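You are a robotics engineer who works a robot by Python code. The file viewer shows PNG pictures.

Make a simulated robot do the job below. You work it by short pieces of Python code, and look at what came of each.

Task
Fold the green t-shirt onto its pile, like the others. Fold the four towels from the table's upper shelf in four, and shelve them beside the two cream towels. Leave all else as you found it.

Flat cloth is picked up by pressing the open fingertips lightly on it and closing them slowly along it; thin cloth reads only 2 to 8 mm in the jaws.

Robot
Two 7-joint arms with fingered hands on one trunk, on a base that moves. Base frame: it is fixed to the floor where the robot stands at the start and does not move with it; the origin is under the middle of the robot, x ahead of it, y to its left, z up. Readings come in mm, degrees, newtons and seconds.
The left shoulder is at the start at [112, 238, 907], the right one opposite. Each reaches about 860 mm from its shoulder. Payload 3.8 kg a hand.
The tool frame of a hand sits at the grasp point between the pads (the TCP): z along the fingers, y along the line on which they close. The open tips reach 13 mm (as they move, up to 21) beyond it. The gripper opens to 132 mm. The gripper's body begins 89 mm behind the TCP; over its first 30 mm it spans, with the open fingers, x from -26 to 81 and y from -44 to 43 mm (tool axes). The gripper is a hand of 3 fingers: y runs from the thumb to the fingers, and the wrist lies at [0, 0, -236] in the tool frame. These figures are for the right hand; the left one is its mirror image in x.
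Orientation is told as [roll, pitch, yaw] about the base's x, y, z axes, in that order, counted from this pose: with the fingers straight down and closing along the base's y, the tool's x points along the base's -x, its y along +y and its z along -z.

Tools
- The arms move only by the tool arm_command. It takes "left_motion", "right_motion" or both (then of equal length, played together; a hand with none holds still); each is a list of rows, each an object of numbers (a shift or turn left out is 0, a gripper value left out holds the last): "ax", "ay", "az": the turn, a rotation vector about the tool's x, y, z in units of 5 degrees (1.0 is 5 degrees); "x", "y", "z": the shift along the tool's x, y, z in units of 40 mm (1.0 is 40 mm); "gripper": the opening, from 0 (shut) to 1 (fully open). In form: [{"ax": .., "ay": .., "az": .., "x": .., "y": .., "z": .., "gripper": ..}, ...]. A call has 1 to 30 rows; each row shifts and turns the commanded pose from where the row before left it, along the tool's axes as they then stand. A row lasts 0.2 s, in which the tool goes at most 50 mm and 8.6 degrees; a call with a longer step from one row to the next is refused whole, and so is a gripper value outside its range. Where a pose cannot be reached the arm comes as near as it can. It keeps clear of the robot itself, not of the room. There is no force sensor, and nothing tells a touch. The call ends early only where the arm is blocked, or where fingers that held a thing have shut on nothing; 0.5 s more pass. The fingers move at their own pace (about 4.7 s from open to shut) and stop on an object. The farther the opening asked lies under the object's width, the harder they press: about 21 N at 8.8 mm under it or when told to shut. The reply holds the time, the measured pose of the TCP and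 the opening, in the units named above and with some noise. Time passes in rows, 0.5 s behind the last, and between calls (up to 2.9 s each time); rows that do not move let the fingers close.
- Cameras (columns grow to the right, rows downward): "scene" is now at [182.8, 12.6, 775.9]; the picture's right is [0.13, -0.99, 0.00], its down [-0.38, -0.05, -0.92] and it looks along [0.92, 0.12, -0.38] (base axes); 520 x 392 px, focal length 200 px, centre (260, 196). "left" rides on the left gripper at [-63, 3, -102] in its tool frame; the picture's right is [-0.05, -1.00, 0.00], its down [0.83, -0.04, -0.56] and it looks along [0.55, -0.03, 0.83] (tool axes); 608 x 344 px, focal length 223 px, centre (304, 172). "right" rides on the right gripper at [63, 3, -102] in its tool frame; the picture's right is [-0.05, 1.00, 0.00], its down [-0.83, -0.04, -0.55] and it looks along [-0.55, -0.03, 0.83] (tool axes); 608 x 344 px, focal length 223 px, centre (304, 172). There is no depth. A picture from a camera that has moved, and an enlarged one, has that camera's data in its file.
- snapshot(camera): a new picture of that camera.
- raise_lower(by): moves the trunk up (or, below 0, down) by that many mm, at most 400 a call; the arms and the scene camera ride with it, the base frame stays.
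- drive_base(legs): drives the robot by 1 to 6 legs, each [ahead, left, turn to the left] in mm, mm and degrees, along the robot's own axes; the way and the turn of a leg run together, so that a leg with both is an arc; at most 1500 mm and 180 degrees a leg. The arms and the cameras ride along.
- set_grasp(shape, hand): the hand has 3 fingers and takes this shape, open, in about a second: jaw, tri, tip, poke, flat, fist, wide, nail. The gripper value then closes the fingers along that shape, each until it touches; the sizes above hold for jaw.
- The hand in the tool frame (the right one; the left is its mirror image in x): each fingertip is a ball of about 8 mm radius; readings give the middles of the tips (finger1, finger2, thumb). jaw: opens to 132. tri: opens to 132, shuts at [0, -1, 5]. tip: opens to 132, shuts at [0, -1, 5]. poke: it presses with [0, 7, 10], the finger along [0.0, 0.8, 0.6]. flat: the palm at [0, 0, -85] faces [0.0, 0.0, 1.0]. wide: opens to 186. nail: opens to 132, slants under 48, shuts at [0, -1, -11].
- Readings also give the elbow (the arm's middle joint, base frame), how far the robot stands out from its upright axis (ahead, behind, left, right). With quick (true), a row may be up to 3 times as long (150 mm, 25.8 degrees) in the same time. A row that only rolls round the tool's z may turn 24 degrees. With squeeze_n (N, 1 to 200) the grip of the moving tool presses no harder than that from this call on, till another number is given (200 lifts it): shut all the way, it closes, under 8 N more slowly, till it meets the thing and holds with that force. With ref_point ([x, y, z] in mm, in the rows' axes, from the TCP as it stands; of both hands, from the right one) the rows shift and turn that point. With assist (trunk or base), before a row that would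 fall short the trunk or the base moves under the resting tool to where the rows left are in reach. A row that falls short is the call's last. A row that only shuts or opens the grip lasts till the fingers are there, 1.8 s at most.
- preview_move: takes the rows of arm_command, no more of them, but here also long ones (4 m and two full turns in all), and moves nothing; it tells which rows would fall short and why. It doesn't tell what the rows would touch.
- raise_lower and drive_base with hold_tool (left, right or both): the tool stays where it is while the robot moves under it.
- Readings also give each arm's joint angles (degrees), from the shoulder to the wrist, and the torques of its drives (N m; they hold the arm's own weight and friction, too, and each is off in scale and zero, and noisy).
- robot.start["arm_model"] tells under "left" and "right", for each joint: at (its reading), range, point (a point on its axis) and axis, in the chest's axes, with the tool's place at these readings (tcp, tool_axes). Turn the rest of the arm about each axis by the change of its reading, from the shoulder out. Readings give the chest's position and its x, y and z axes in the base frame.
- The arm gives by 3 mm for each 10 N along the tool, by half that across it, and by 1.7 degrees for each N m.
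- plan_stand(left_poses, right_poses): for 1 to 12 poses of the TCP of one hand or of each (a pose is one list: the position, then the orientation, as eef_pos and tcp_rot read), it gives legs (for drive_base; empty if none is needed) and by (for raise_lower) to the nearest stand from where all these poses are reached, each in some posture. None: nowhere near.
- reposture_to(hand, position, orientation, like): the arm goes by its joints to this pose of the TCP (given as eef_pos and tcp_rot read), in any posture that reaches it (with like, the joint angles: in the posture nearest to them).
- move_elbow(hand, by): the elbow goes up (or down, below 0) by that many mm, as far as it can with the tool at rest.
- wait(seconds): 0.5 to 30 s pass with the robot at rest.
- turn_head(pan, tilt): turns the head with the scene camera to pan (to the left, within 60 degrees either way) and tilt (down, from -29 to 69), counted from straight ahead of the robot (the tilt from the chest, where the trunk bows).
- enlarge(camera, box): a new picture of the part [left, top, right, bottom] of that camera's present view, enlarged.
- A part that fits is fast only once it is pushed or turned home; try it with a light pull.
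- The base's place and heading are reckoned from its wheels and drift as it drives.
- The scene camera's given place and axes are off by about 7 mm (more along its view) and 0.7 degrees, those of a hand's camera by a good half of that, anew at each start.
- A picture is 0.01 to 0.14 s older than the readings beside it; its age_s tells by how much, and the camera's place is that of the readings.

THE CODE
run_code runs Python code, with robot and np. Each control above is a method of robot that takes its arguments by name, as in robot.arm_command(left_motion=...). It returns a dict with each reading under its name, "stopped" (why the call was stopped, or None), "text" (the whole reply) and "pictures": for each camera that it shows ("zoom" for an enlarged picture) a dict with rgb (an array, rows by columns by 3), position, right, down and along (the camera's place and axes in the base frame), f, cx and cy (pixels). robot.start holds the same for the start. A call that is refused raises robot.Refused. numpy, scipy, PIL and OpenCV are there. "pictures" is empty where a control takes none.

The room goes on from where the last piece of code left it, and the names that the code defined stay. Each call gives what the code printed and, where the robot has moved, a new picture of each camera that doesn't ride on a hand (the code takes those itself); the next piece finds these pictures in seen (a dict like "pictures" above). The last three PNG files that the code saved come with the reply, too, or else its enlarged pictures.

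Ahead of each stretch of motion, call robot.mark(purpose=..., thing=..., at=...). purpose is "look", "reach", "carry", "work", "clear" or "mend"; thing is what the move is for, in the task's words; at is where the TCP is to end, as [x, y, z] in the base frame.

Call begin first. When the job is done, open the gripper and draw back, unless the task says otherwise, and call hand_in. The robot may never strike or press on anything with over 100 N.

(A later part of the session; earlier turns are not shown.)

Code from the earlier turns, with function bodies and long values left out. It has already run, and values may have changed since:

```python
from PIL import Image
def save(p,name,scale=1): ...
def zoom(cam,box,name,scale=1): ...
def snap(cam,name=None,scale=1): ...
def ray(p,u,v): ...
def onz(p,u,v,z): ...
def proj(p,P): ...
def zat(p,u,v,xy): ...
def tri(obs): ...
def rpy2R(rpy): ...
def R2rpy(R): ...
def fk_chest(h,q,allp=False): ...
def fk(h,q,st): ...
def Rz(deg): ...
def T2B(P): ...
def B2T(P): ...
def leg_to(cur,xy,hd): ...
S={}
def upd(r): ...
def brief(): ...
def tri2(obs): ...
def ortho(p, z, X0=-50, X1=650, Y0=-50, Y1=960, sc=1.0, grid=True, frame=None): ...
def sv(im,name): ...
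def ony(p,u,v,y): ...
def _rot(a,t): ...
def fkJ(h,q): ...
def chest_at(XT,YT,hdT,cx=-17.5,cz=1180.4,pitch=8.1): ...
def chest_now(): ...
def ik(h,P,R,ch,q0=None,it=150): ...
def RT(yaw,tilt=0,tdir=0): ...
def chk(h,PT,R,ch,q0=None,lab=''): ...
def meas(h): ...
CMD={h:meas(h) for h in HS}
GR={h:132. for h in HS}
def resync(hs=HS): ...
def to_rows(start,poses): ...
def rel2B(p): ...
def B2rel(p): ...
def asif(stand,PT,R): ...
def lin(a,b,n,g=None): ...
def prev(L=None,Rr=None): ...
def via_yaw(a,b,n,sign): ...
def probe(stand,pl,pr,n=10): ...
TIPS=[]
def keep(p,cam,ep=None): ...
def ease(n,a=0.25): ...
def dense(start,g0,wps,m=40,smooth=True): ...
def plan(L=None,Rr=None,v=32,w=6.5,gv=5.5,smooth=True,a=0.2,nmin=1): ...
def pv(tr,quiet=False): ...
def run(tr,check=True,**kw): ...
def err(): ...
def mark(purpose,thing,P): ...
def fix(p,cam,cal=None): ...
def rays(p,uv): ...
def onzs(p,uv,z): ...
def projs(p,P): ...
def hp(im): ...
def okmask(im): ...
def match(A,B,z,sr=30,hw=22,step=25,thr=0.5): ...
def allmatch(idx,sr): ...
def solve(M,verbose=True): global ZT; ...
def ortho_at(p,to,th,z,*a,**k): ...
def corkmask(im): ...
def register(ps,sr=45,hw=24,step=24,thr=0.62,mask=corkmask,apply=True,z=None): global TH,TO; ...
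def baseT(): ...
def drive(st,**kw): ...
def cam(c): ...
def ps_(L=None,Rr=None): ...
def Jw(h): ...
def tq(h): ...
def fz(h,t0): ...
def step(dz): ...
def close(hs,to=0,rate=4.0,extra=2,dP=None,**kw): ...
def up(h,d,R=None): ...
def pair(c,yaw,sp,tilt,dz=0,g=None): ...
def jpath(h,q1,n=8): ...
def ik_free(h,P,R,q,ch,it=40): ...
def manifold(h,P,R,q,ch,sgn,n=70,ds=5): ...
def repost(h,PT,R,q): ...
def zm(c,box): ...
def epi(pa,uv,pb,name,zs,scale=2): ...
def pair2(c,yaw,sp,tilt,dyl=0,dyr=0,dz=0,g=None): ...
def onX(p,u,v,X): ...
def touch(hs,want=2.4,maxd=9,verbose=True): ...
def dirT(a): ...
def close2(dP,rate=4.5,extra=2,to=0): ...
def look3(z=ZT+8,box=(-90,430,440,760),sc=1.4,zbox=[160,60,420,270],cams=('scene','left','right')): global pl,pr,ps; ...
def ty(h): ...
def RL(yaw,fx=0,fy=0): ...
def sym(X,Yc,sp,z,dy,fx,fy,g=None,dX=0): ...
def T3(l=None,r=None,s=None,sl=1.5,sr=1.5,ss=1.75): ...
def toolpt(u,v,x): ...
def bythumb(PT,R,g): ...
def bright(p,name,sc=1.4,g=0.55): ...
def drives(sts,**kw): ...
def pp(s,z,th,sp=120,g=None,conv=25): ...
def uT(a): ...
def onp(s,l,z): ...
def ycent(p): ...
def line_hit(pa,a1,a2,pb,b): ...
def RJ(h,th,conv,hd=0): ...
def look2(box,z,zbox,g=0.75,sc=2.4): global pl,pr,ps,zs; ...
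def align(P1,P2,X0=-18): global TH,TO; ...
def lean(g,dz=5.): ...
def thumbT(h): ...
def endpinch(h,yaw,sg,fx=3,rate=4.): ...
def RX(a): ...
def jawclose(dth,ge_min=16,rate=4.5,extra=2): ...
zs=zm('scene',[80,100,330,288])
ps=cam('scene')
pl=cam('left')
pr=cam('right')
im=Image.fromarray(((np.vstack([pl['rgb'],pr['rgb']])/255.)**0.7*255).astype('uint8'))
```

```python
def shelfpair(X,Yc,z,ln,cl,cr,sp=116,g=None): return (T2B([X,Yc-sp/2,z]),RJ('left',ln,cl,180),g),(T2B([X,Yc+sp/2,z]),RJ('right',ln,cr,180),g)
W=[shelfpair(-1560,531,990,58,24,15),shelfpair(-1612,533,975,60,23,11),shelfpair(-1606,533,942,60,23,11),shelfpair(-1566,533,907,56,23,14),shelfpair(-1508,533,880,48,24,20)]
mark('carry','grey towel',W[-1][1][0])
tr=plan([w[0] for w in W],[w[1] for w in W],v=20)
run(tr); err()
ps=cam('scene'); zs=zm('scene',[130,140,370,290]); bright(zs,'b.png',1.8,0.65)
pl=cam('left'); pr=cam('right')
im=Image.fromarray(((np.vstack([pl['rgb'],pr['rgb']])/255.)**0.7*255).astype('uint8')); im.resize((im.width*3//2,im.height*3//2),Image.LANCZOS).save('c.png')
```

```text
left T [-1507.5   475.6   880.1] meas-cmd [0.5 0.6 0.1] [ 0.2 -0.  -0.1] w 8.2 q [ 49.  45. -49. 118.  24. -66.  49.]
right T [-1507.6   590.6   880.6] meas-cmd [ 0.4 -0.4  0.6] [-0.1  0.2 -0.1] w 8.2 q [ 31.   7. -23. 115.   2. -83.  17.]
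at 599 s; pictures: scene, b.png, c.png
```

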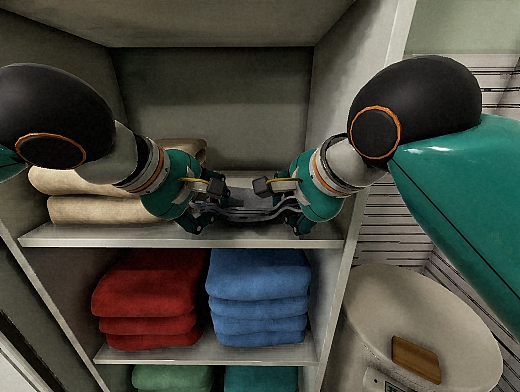

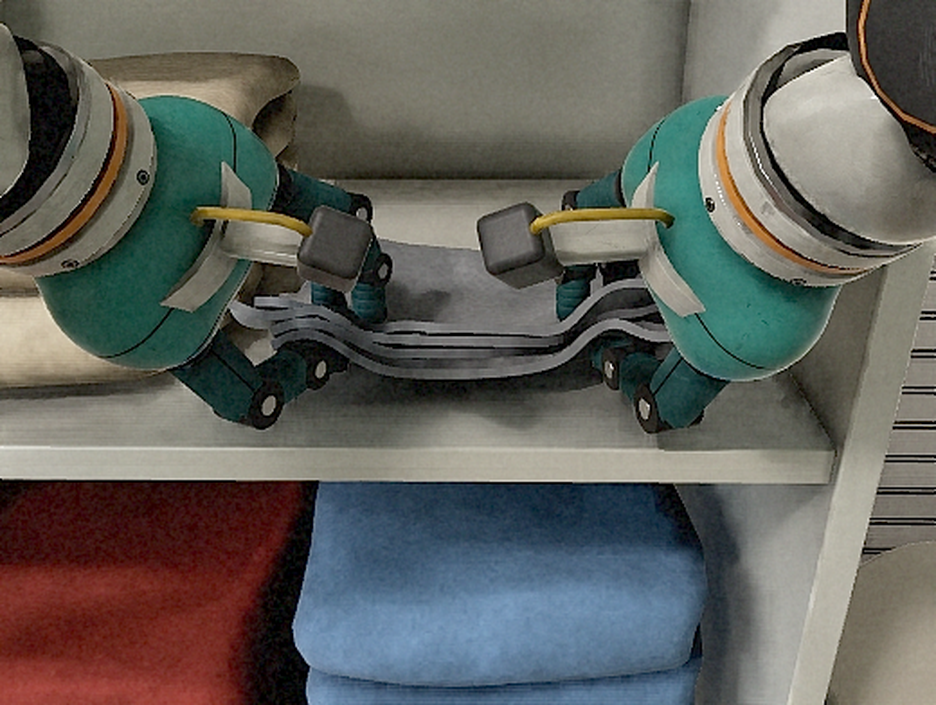

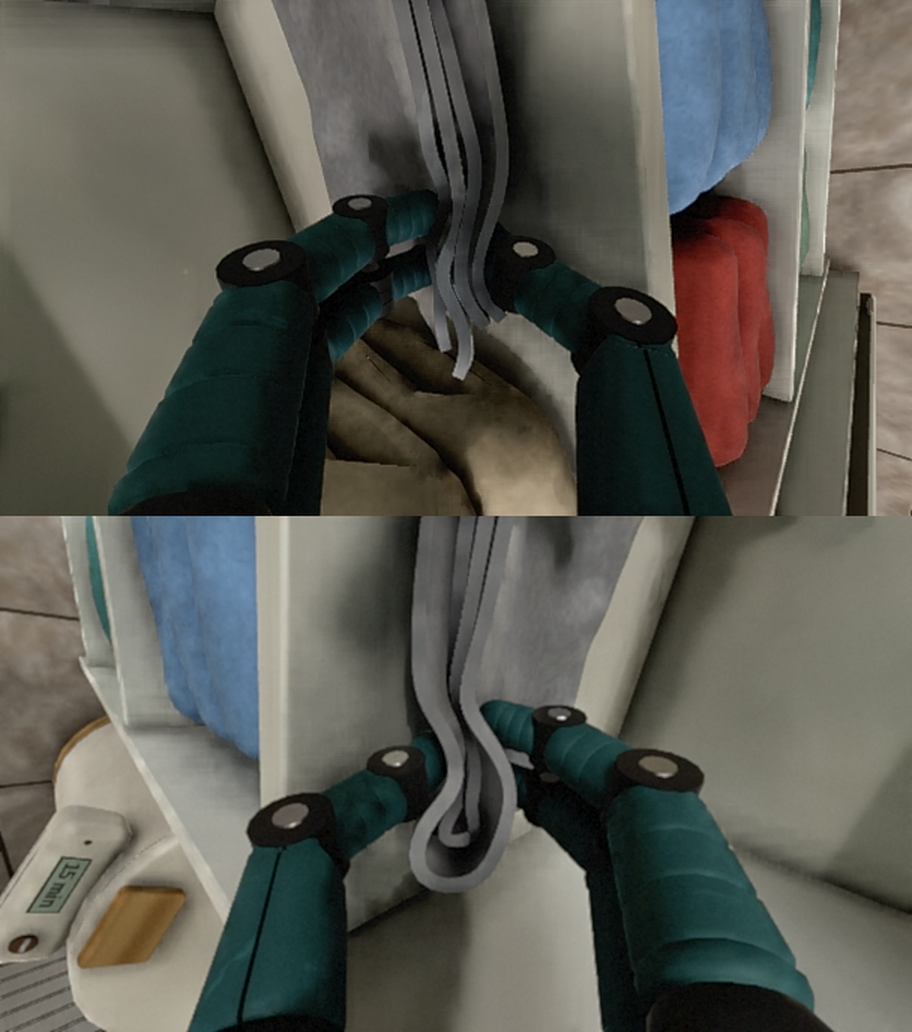

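```python
def release(dth,g1=34,n=7):
    tr={}
    for h,d in dth.items():
        p=thumbT(h); R=CMD[h][1]; g0=S[h+'_grip_width']
        # the thumb really stands further out by half the held thickness
        p=B2T(T2B(p)-R[:,1]*g0/2)
        tr[h]=[bythumb(p+np.array(d)*(i+1)/n,R,g0+(g1-g0)*(i+1)/n) for i in range(n)]
    return run(tr,check=False)
mark('clear','grey towel',T2B([-1400,600,905]))
release({'left':[3,0,-2],'right':[3,0,-2]})
pL=thumbT('left'); pR=thumbT('right'); print(pL,pR)
L=[bythumb(pL+[30,-6,1],CMD['left'][1],40),bythumb(pL+[100,-40,20],RJ('left',52,24,180),44)]
Rr=[bythumb(pR+[30,6,1],CMD['right'][1],40),bythumb(pR+[100,40,20],RJ('right',52,20,180),44)]
run(plan(L,Rr,v=18)); err()
ps=cam('scene'); zs=zm('scene',[150,150,350,270]); bright(zs,'b.png',1.8,0.6)
pl=cam('left'); pr=cam('right')
im=Image.fromarray(((np.vstack([pl['rgb'],pr['rgb']])/255.)**0.7*255).astype('uint8')); im.resize((im.width*3//2,im.height*3//2),Image.LANCZOS).save('c.png')
```

```text
[-1499.71   472.64   865.59] [-1499.56   592.98   865.59]
left T [-1413.6   439.6   912.6] meas-cmd [0.7 0.5 0.1] [-0.2  0.1  0. ] w 42.2 q [ 38.  56. -46. 141.  17. -72.  56.]
right T [-1414.4   628.3   912.9] meas-cmd [0.1 0.7 0.4] [ 0.1 -0.3 -0.2] w 40.1 q [ 19.  12. -27. 138.  -1. -90.  18.]
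at 603 s; pictures: scene, b.png, c.png
```

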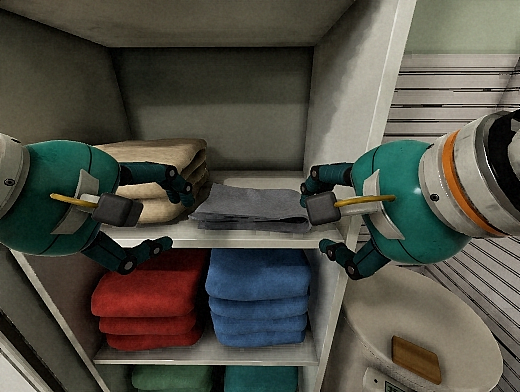

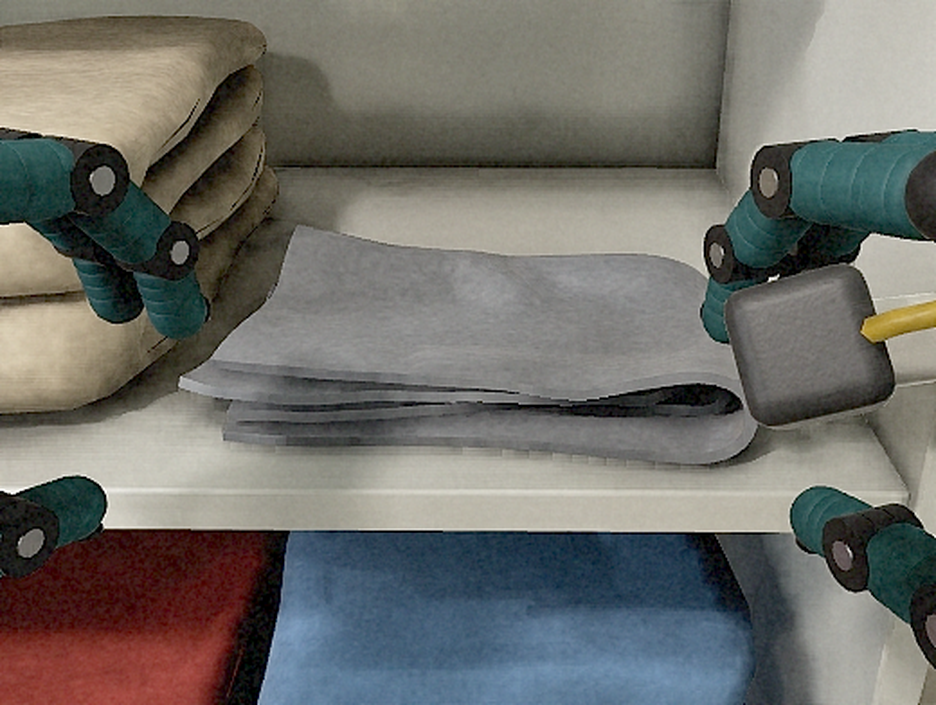

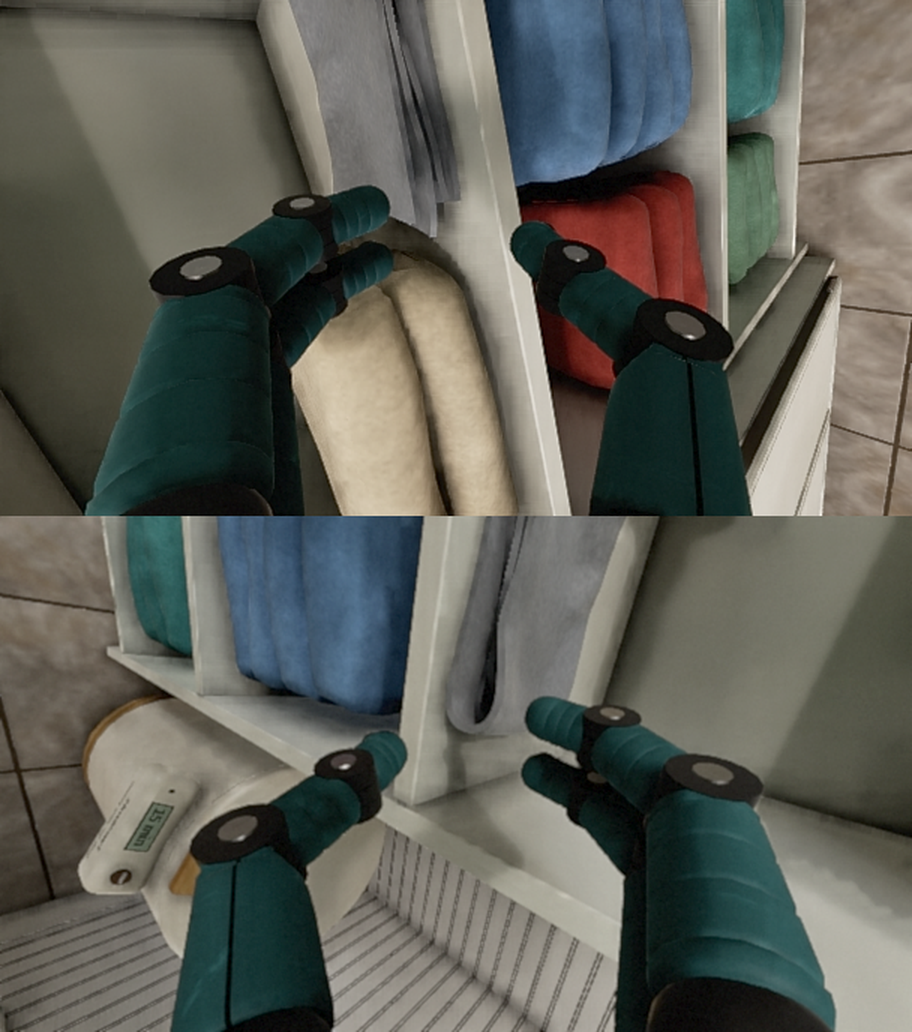

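```python
for nm,uv,z in (('L1 left',(224,440),848),('L1 right',(720,463),848),('L3',(180,385),866),('far left',(297,227),882),('far mid',(560,255),872),('far right',(660,256),874),('edge L',(200,489),848),('edge R',(905,495),848)):
    print(nm,np.round(B2T(onz(zs,uv[0]/1.8,uv[1]/1.8,z))))
print(tri2([(zs,180/1.8,382/1.8),(pl,433/1.5,235/1.5)]))
print(S['left_shape'],S['right_shape'])
```

```text
L1 left [-1488.   439.   848.]
L1 right [-1478.   624.   848.]
L3 [-1498.   422.   866.]
far left [-1624.   438.   882.]
far mid [-1616.   568.   872.]
far right [-1611.   616.   874.]
edge L [-1458.   440.   848.]
edge R [-1461.   685.   848.]
(array([-1482.61,   428.91,   878.89]), [array([ 0. , -3.1]), array([ 2.2, -0.6])])
tri jaw
at 603 s; pictures: none, as the robot has not moved
```

```python
mark('reach','purple towel',T2B([60,555,540]))
drives([(-760,545,255),(-650,555,360)])
ps=cam('scene'); save(ps,'b.png',1.8)
sv(ortho(ps,840,-60,650,-50,960,1.0),'a.png')
err()
```

```text
base [-652.91  554.14   -0.58] None
left T [-223.5  658.5  912.8] meas-cmd [0. 0. 0.] [0. 0. 0.] w 42.2 q [ 38.  56. -46. 141.  17. -71.  56.]
right T [-229.5  470.6  913.3] meas-cmd [0. 0. 0.] [0. 0. 0.] w 40.1 q [ 19.  11. -27. 138.  -1. -90.  18.]
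at 611 s; pictures: scene, b.png, a.png
```

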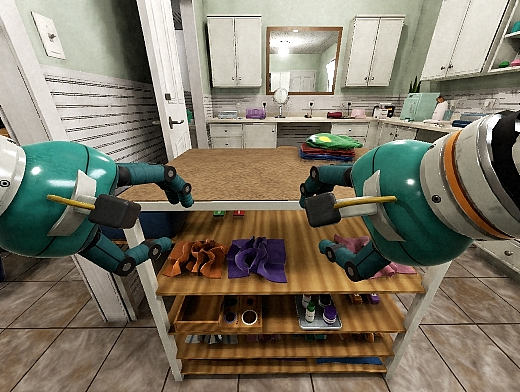

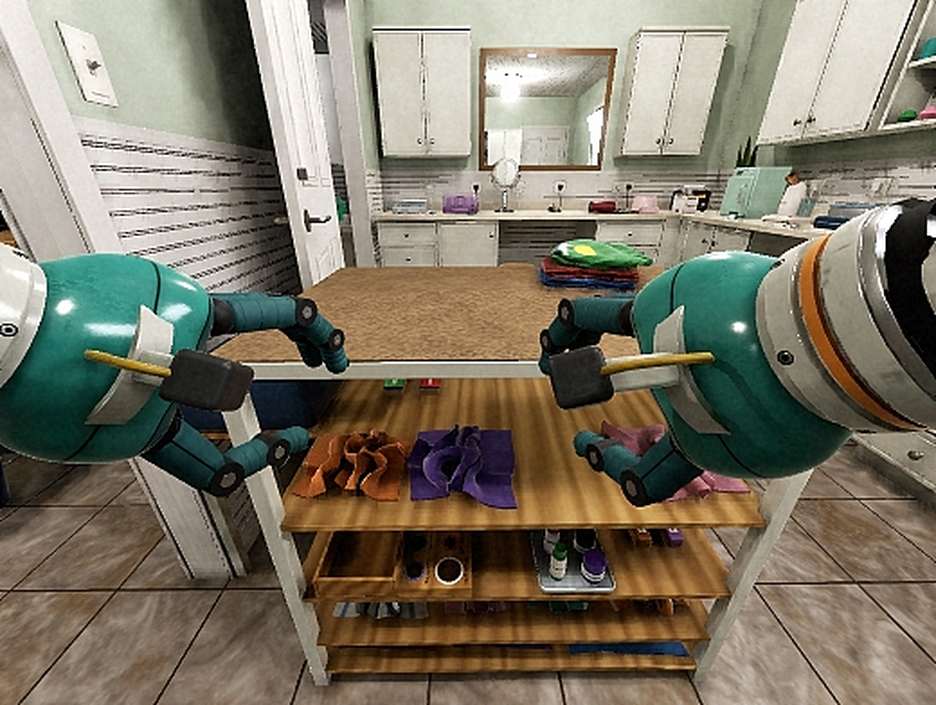

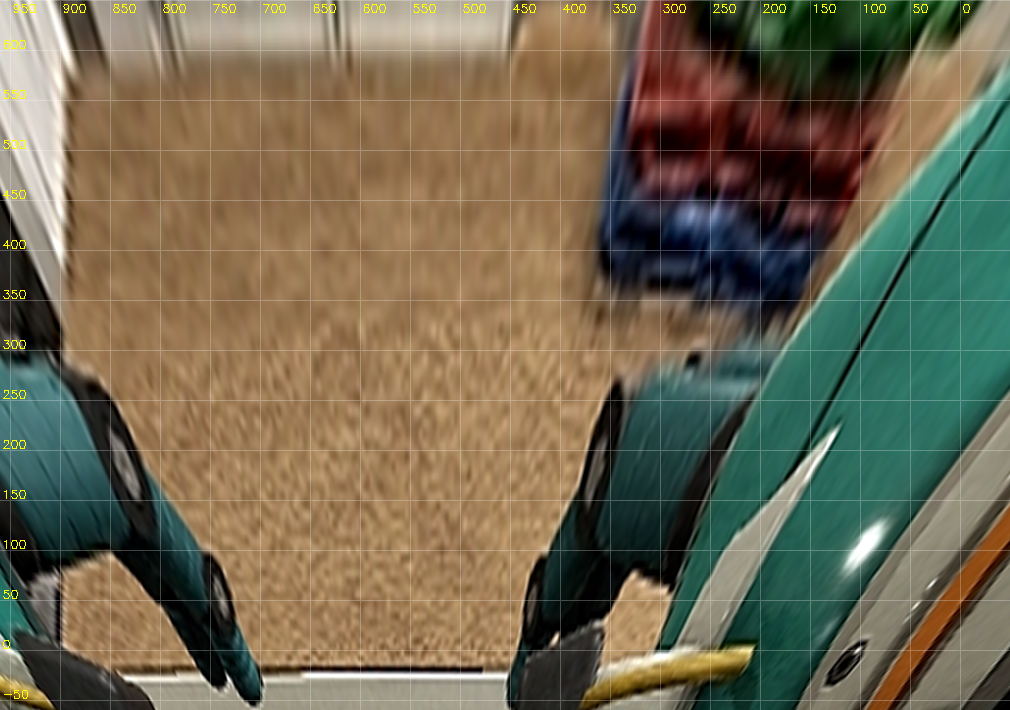

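```python
print([np.round(B2T(onz(ps,u/1.8,v/1.8,518))) for u,v in ((281,524),(765,521))],[np.round(B2T(onz(ps,u/1.8,v/1.8,840))) for u,v in ((255,362),(535,361))])
r=upd(robot.raise_lower(by=-290)); resync(); print(r['stopped']); err()
print(B2T(np.array(S['chest position'])),S['chest axes'],S['trunk travel left (down, up)'])
ps=cam('scene'); save(ps,'b.png',1.8)
pl=cam('left'); pr=cam('right')
im=Image.fromarray(((np.vstack([pl['rgb'],pr['rgb']])/255.)**0.7*255).astype('uint8')); im.resize((im.width*3//2,im.height*3//2),Image.LANCZOS).save('c.png')
```

```text
[array([ -1., 867., 518.]), array([ -4.,  22., 518.])] [array([-21., 824., 840.]), array([-20., 456., 840.])]
None
left T [-298.2  659.9  470.5] meas-cmd [0. 0. 0.] [0. 0. 0.] w 42.2 q [ 36.  54. -41. 143.  16. -74.  53.]
right T [-281.3  471.7  506.8] meas-cmd [0. 0. 0.] [0. 0. 0.] w 40.1 q [ 24.   9. -26. 144.  -5. -93.  15.]
[-573.11  549.64  884.8 ] [[0.7585, -0.1432, -0.6358], [0.1855, 0.9826, 0.0], [0.6248, -0.1179, 0.7719]] [-179.0, 303.0]
at 615 s; pictures: scene, b.png, c.png
```

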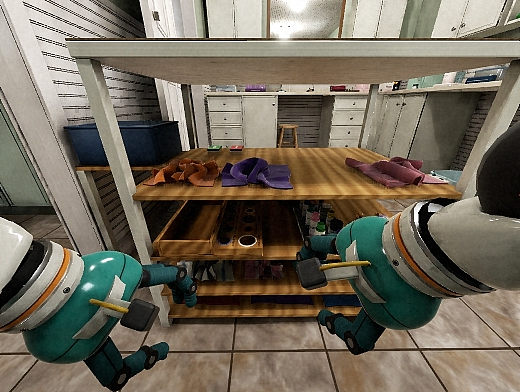

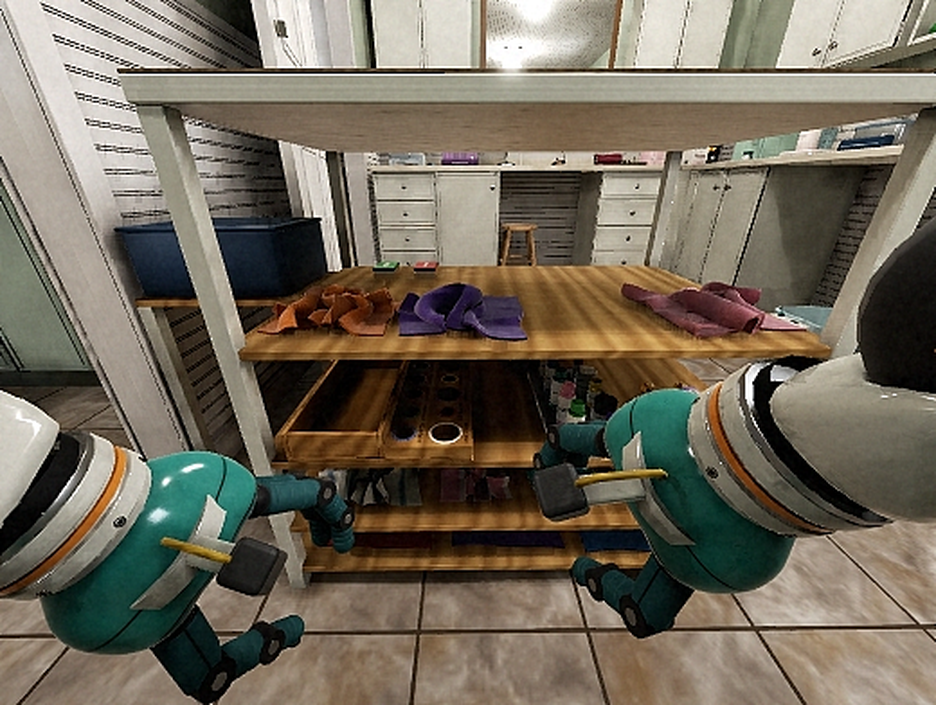

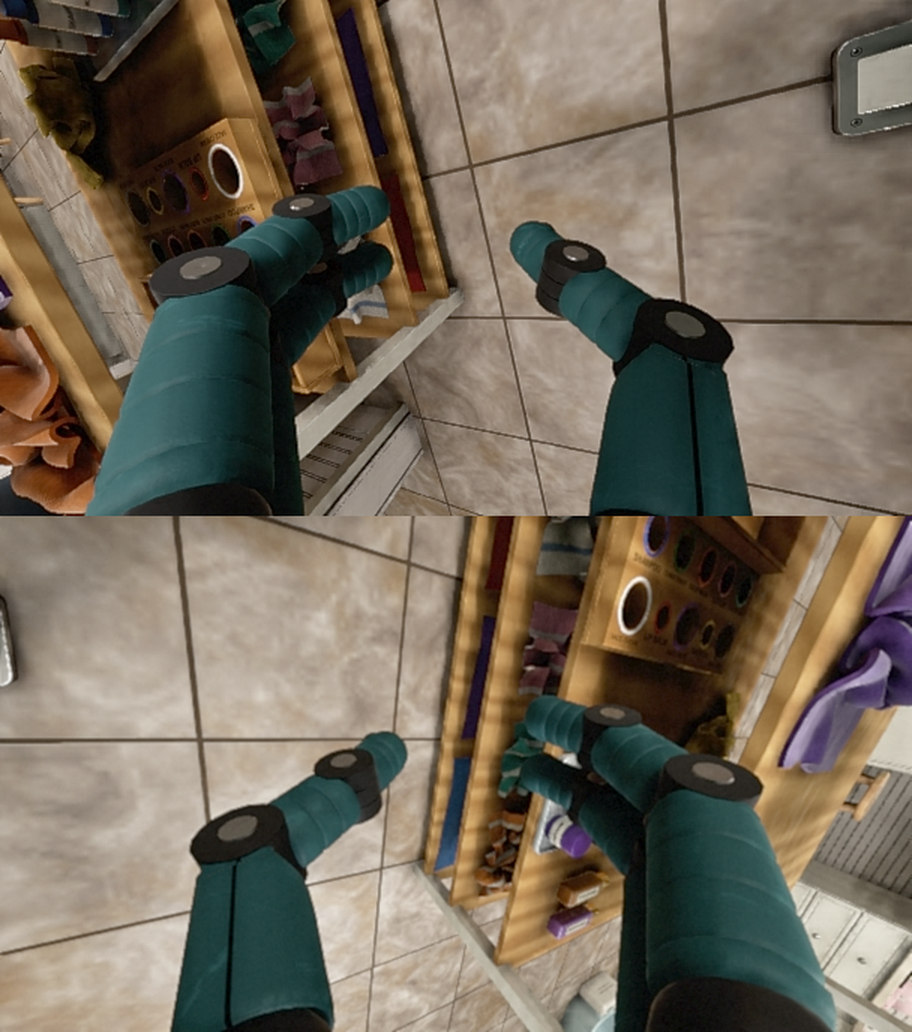

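```python
zs=zm('scene',[205,140,315,210]); bright(zs,'b.png',2.0,0.55)
o=ortho(zs,520,-30,300,400,700,2.6); sv(((o/255.)**0.6*255).astype('uint8'),'a.png')
print([np.round(B2T(onz(ps,u/1.8,v/1.8,518))) for u,v in ((239,350),(530,348),(830,346))])
print(B2T(ps['position']))
```

```text
[array([  1., 871., 518.]), array([  6., 455., 518.]), array([ 11.,   9., 518.])]
[-471.62  551.54  730.71]
at 615 s; pictures: b.png, a.png
```

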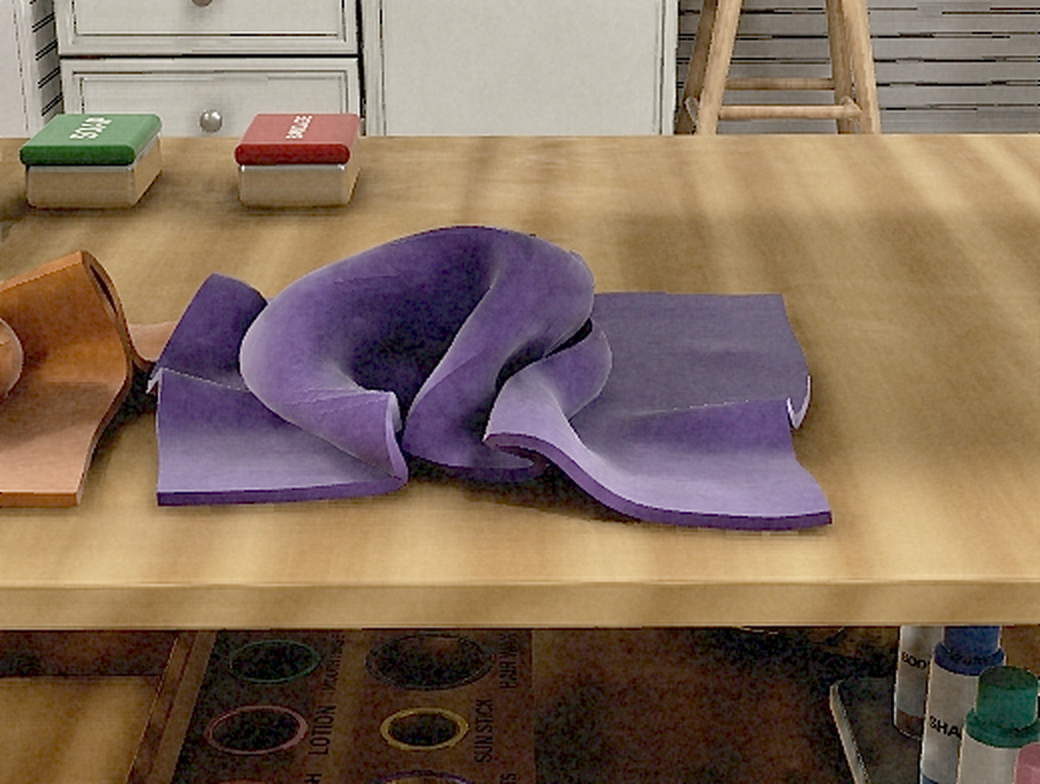

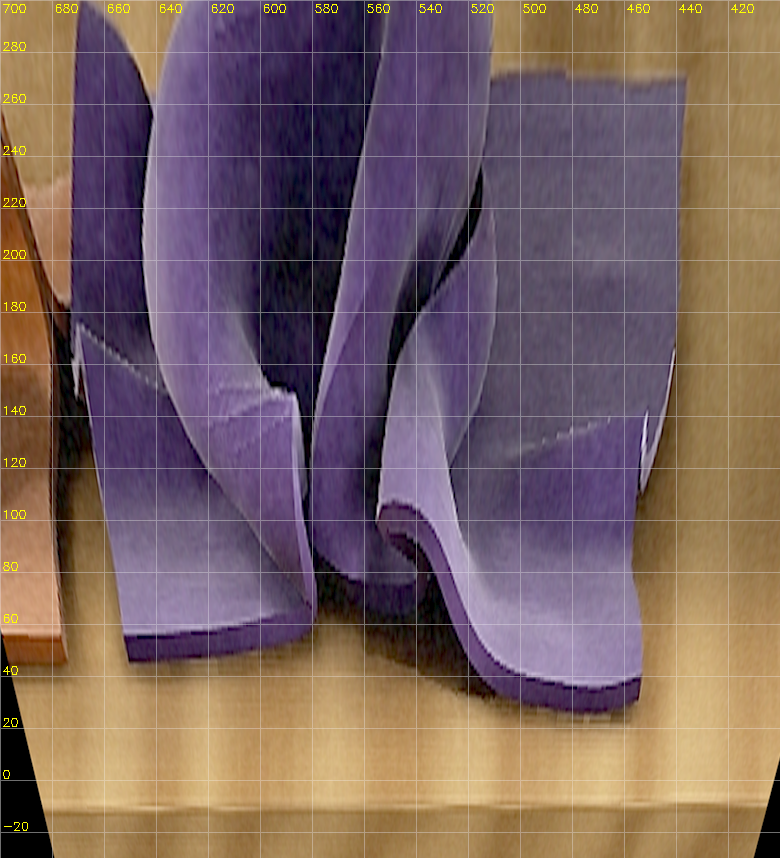

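```python
T_=np.array([(w,*(t[0]+t[1])[1:]/2,*t[2][1:]) for h,w,t in TIPS if w>20]); 
for lo in range(20,130,15):
    m=(T_[:,0]>=lo)&(T_[:,0]<lo+15)
    if m.any(): print(lo,m.sum(),np.round(np.median(T_[m],0),1))
def byfing(PT,R,g): return (T2B(PT)-R@np.array([0,g/2+8.3,5.]),R,g)
def fingT(h): return B2T(CMD[h][0]+CMD[h][1]@np.array([0,GR[h]/2+8.3,5.]))
RLh=RJ('left',55,10); RRh=RJ('right',55,10)
L=[byfing([-25,634,556],RLh,70)]; Rr=[byfing([-25,471,556],RRh,70)]
mark('reach','purple towel',byfing([57,477,531],RRh,70)[0])
run(plan(L,Rr,v=36)); err()
pl=cam('left'); pr=cam('right'); ps=cam('scene'); zs=zm('scene',[195,130,325,220])
o=np.hstack([ortho(p,520,-30,160,420,700,2.0) for p in (zs,pl,pr)]); sv(((o/255.)**0.6*255).astype('uint8'),'a.png')
im=Image.fromarray(((np.vstack([pl['rgb'],pr['rgb']])/255.)**0.7*255).astype('uint8')); im.resize((im.width*3//2,im.height*3//2),Image.LANCZOS).save('c.png')
```

```text
20 42 [ 30.   22.5   5.1 -23.6   3.5]
35 86 [ 41.1  28.5   5.2 -30.    4.1]
50 23 [ 51.7  34.    5.1 -35.7   4.2]
65 3 [ 67.7  42.2   5.5 -43.1   3.5]
80 6 [ 82.3  48.6   5.  -50.6   4.2]
95 7 [ 99.6  57.6   6.  -59.    4.2]
110 1 [118.3  67.8   5.3 -68.4   3.7]
left T [-54.1 639.  521.8] meas-cmd [-0.7  0.  -1.6] [-0.1  0.3  0.1] w 69.0 q [ 57.  38. -38. 116.  -6. -70.  56.]
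right T [-53.4 465.8 521.7] meas-cmd [ 0.1 -0.2 -1.7] [-0.   0.2 -0.1] w 69.4 q [ 46.   8. -15. 114. -11. -65.  18.]
at 617 s; pictures: scene, a.png, c.png
```

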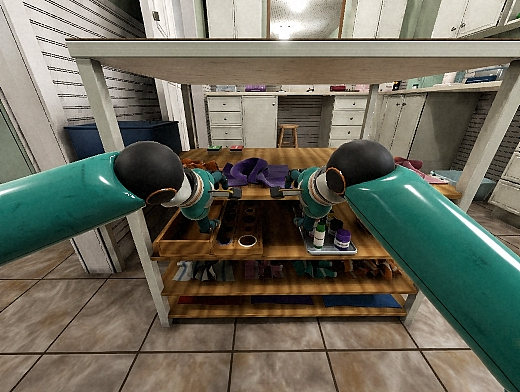

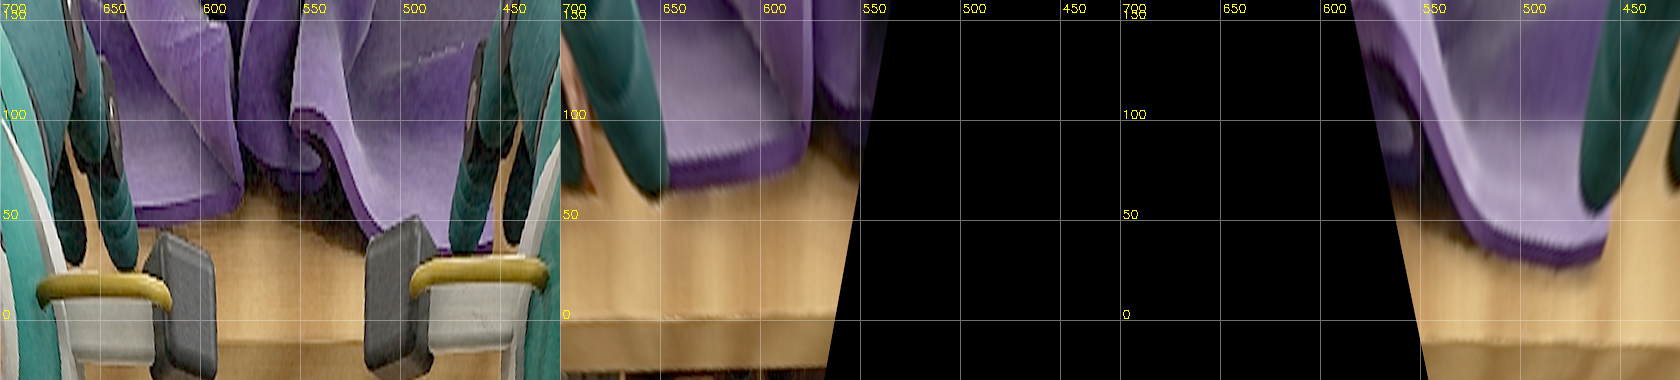

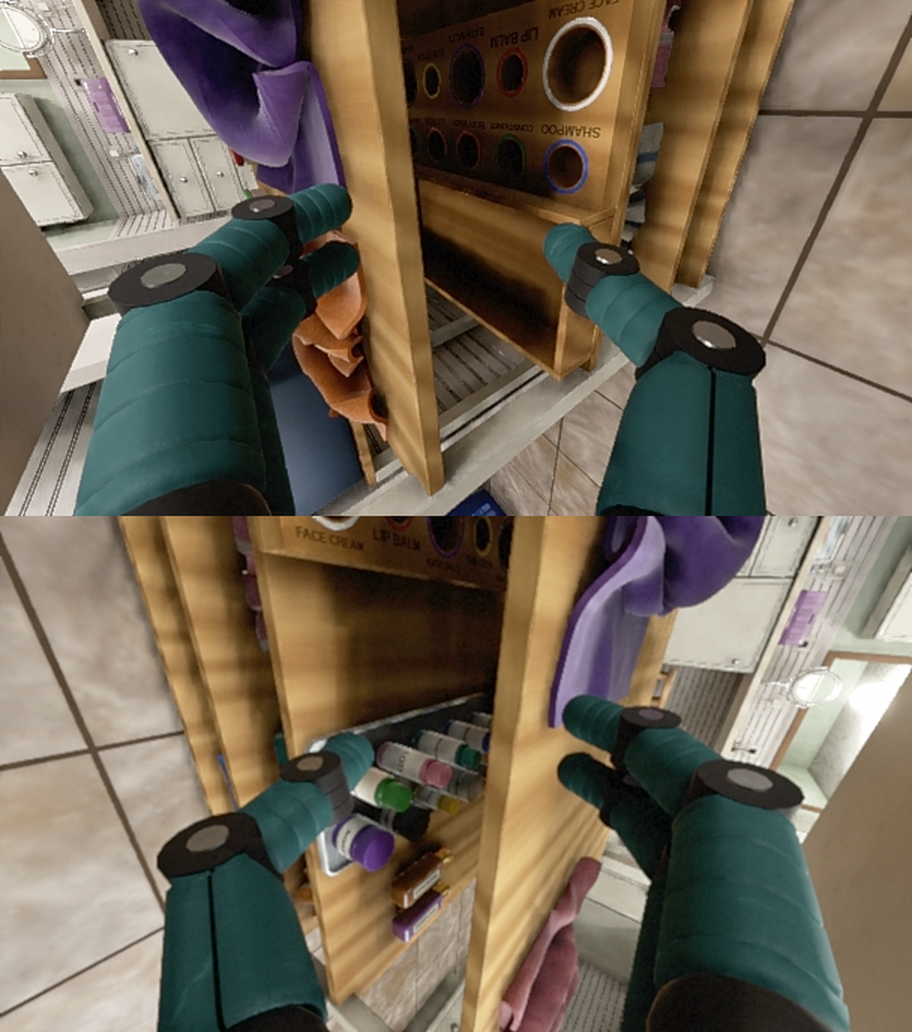

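```python
L=[byfing([60,631,548],RLh,70),byfing([80,630,539],RLh,70)]; Rr=[byfing([42,477,545],RRh,70),byfing([60,478,535],RRh,70)]
run(plan(L,Rr,v=20)); err()
def press(hs,want=1.0,maxd=10,step=2.0):
    g0={h:S[h+'_eef_pos'][2]-CMD[h][0][2] for h in hs}; z0={h:CMD[h][0][2] for h in hs}; w0={h:S[h+'_grip_width'] for h in hs}
    for i in range(7):
        todo=[h for h in hs if (S[h+'_eef_pos'][2]-CMD[h][0][2])-min(g0[h],0.3)<want and abs(S[h+'_grip_width']-w0[h])<1.5 and z0[h]-CMD[h][0][2]<maxd]
        if not todo: break
        run({h:[(CMD[h][0]+np.array([0,0,-step]),CMD[h][1],None)] for h in todo},check=False)
        print({h:(round(CMD[h][0][2]-z0[h],1),round(S[h+'_eef_pos'][2]-CMD[h][0][2],1),S[h+'_grip_width']) for h in hs})
pl=cam('left'); pr=cam('right')
zl=zm('left',[170,60,330,220]); zr=zm('right',[280,60,440,220])
im=Image.fromarray(((np.vstack([zl['rgb'],zr['rgb']])/255.)**0.6*255).astype('uint8')); im.resize((im.width*3//2,im.height*3//2),Image.LANCZOS).save('c.png')
```

```text
left T [ 50.6 635.  504.5] meas-cmd [-0.9 -0.1 -1.9] [0.  0.3 0. ] w 69.0 q [ 68.  35. -37.  93.   1. -57.  52.]
right T [ 31.  472.3 500.6] meas-cmd [-0.5 -0.7 -1.8] [-0.1  0.2  0.1] w 69.7 q [ 58.   9. -11.  94.  -7. -56.  18.]
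at 619 s; pictures: scene, c.png
```

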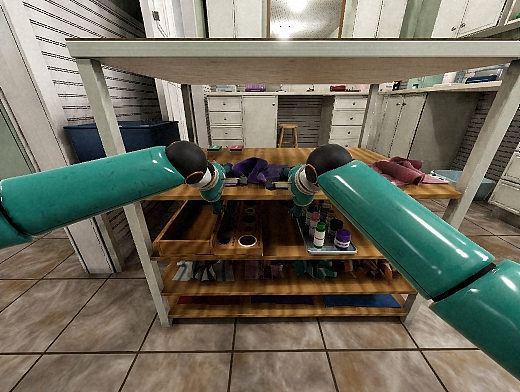

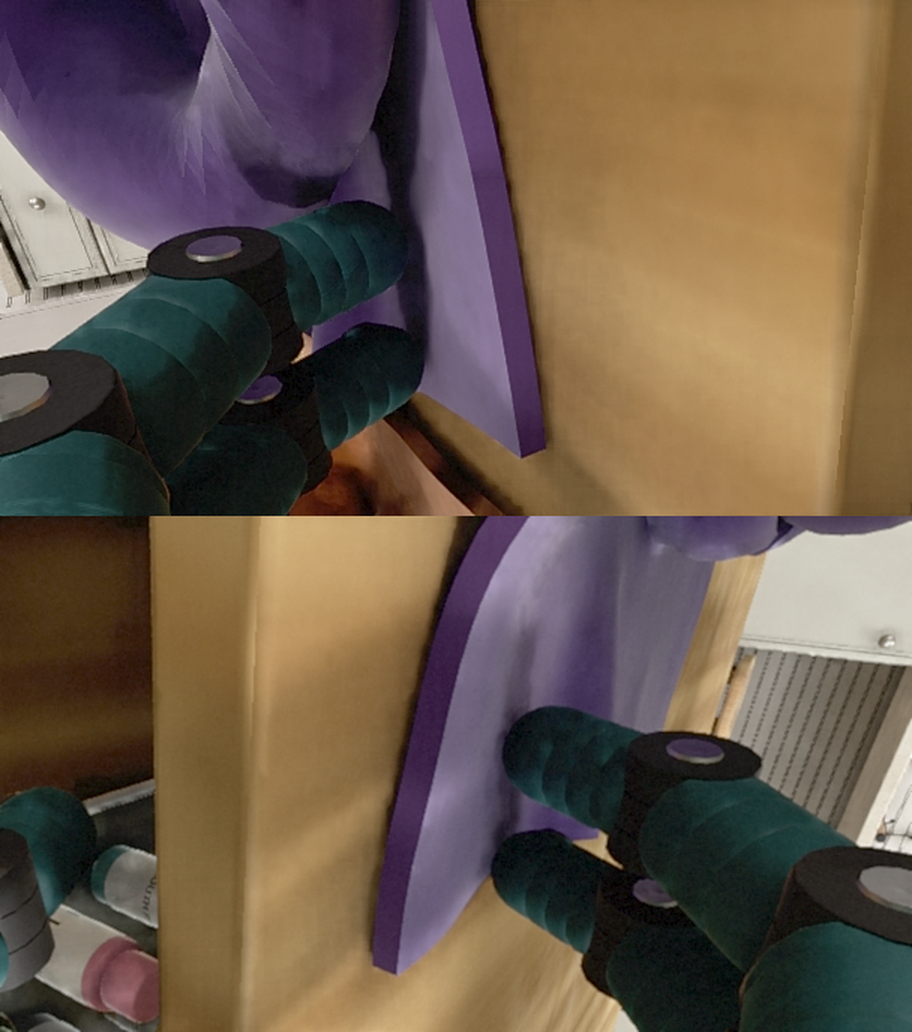

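```python
for nm,p,uv in (('L edge',zl,(858,250)),('L corner',zl,(545,450)),('R edge',zr,(252,250)),('R corner',zr,(373,448))):
    print(nm,[np.round(B2T(onz(p,uv[0]/1.5,uv[1]/1.5,z)),1) for z in (515,518,521)])
press(['left','right'],want=1.4,maxd=10,step=2.0)
print(fingT('left'),fingT('right')); err(); print(S['left_fingertips'],S['right_fingertips'])
```

```text
L edge [array([  0.6, 609.2, 515. ]), array([ -1.7, 608. , 518. ]), array([ -3.9, 606.8, 521. ])]
L corner [array([ 64.6, 662.9, 515. ]), array([ 58.5, 658.4, 518. ]), array([ 52.3, 654. , 521. ])]
R edge [array([ -5.1, 498.3, 515. ]), array([ -9.1, 499.8, 518. ]), array([-13.1, 501.3, 521. ])]
R corner [array([ 33.1, 453.7, 515. ]), array([ 26.7, 458. , 518. ]), array([ 20.2, 462.4, 521. ])]
{'left': (np.float64(-2.0), np.float64(-1.4), 69.4), 'right': (np.float64(-2.0), np.float64(-2.0), 70.0)}
{'left': (np.float64(-4.0), np.float64(-1.0), 70.0), 'right': (np.float64(-4.0), np.float64(-1.6), 70.7)}
{'left': (np.float64(-6.0), np.float64(-0.3), 70.4), 'right': (np.float64(-6.0), np.float64(0.3), 70.7)}
[ 80. 630. 533.] [ 60. 478. 529.]
left T [ 50.3 635.1 500.1] meas-cmd [-1.2  0.1 -0.3] [-0.1  0.   0. ] w 70.4 q [ 68.  35. -37.  93.   0. -56.  52.]
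right T [ 30.7 472.5 496.7] meas-cmd [-0.8 -0.5  0.3] [ 0.  -0.1  0.1] w 70.7 q [ 57.   9. -11.  94.  -8. -55.  19.]
[[-12.7, 43.8, 5.2], [12.5, 43.7, 5.7], [-0.1, -43.7, 3.4]] [[12.3, 43.8, 4.2], [-12.0, 44.5, 5.6], [0.4, -43.2, 3.2]]
at 621 s; pictures: scene
```

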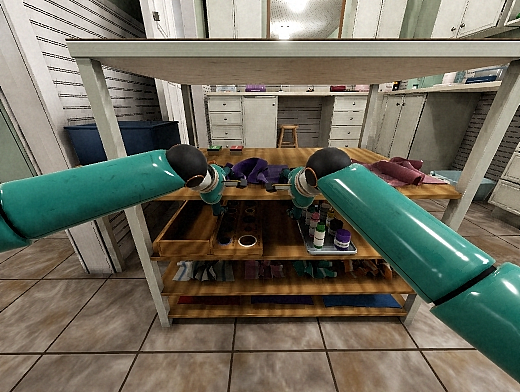

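```python
mark('work','purple towel',byfing([-4,476,530],RRh,70)[0])
L=[byfing([0,630,533.3],RLh,70)]; Rr=[byfing([-4,478,529.8],RRh,70)]
run(plan(L,Rr,v=11)); err()
zl=zm('left',[170,60,400,250]); zr=zm('right',[210,60,440,250])
im=Image.fromarray(((np.vstack([zl['rgb'],zr['rgb']])/255.)**0.6*255).astype('uint8')); im.resize((im.width*3//2,im.height*3//2),Image.LANCZOS).save('c.png')
zs=zm('scene',[195,140,325,225]); bright(zs,'b.png',1.6,0.55)
```

```text
left T [-29.3 635.5 498.8] meas-cmd [-0.8  0.4 -1.9] [0.  0.3 0.1] w 69.4 q [ 58.  36. -38. 109.  -6. -64.  56.]
right T [-31.3 472.7 498. ] meas-cmd [ 1.1 -0.3  0.8] [ 0.  -0.2 -0.1] w 69.7 q [ 48.   8. -15. 106. -11. -59.  20.]
at 623 s; pictures: scene, c.png, b.png
```

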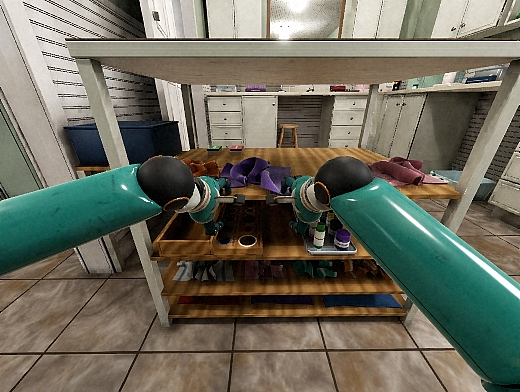

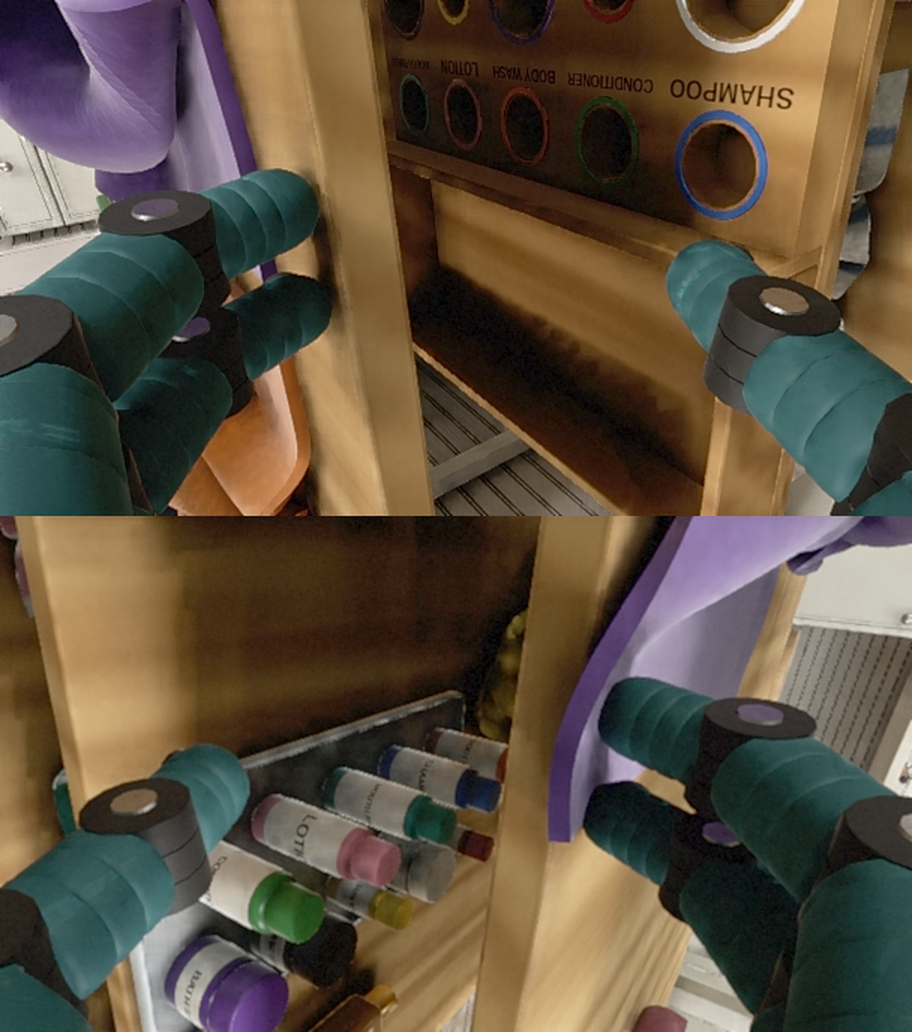

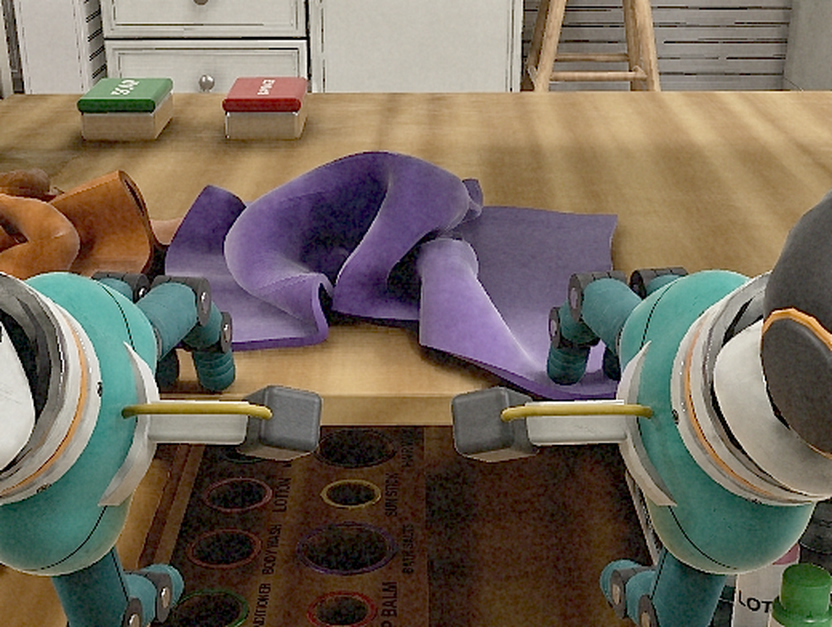

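```python
print('L cloth edge',[np.round(B2T(onz(zl,u/1.5,v/1.5,520.5)),1) for u,v in ((235,70),(258,170))])
print('R corner',[np.round(B2T(onz(zr,u/1.5,v/1.5,517)),1) for u,v in ((550,322),(555,240))], 'edge',np.round(B2T(onz(zr,548/1.5,400/1.5,517)),1))
L=[byfing([8,631,545],RLh,70),byfing([55,632,546],RLh,70),byfing([63,632,537],RLh,70),byfing([63,632,532],RLh,70)]
Rr=[byfing([-4,478,540],RRh,70),byfing([16,481,541],RRh,70),byfing([22,481,536],RRh,70),byfing([22,481,530.6],RRh,70)]
run(plan(L,Rr,v=16)); err()
zl0=zm('left',[170,60,400,250]); zr0=zm('right',[210,60,440,250])
L=[byfing([37,632,532],RLh,70)]; Rr=[byfing([-4,481,530.6],RRh,70)]
run(plan(L,Rr,v=3.5,a=0.1)); err()
zl=zm('left',[170,60,400,250]); zr=zm('right',[210,60,440,250])
im=Image.fromarray(((np.hstack([np.vstack([zl0['rgb'],zr0['rgb']]),np.vstack([zl['rgb'],zr['rgb']])])/255.)**0.6*255).astype('uint8')); im.save('c.png')
```

```text
L cloth edge [array([ 56.2, 603.3, 520.5]), array([ 55.4, 628.6, 520.5])]
R corner [array([ -5.4, 459.4, 517. ]), array([-11.2, 481.2, 517. ])] edge [  3.7 432.7 517. ]
left T [ 33.6 637.3 500.1] meas-cmd [-0.9  0.3  0.7] [-0.2 -0.   0. ] w 70.4 q [ 66.  36. -37.  97.  -1. -58.  53.]
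right T [ -7.3 475.4 497.6] meas-cmd [-0.8 -0.6 -0.4] [0. 0. 0.] w 70.7 q [ 52.   8. -13. 101. -10. -58.  19.]
left T [  9.4 636.6 500.1] meas-cmd [ 0.9 -0.4  0.7] [-0.2 -0.2  0.1] w 70.4 q [ 63.  36. -37. 102.  -3. -60.  54.]
right T [-31.9 475.3 497.8] meas-cmd [ 0.6 -0.6 -0.2] [ 0.  -0.1 -0.1] w 70.4 q [ 48.   7. -15. 106. -12. -59.  20.]
at 627 s; pictures: scene, c.png
```

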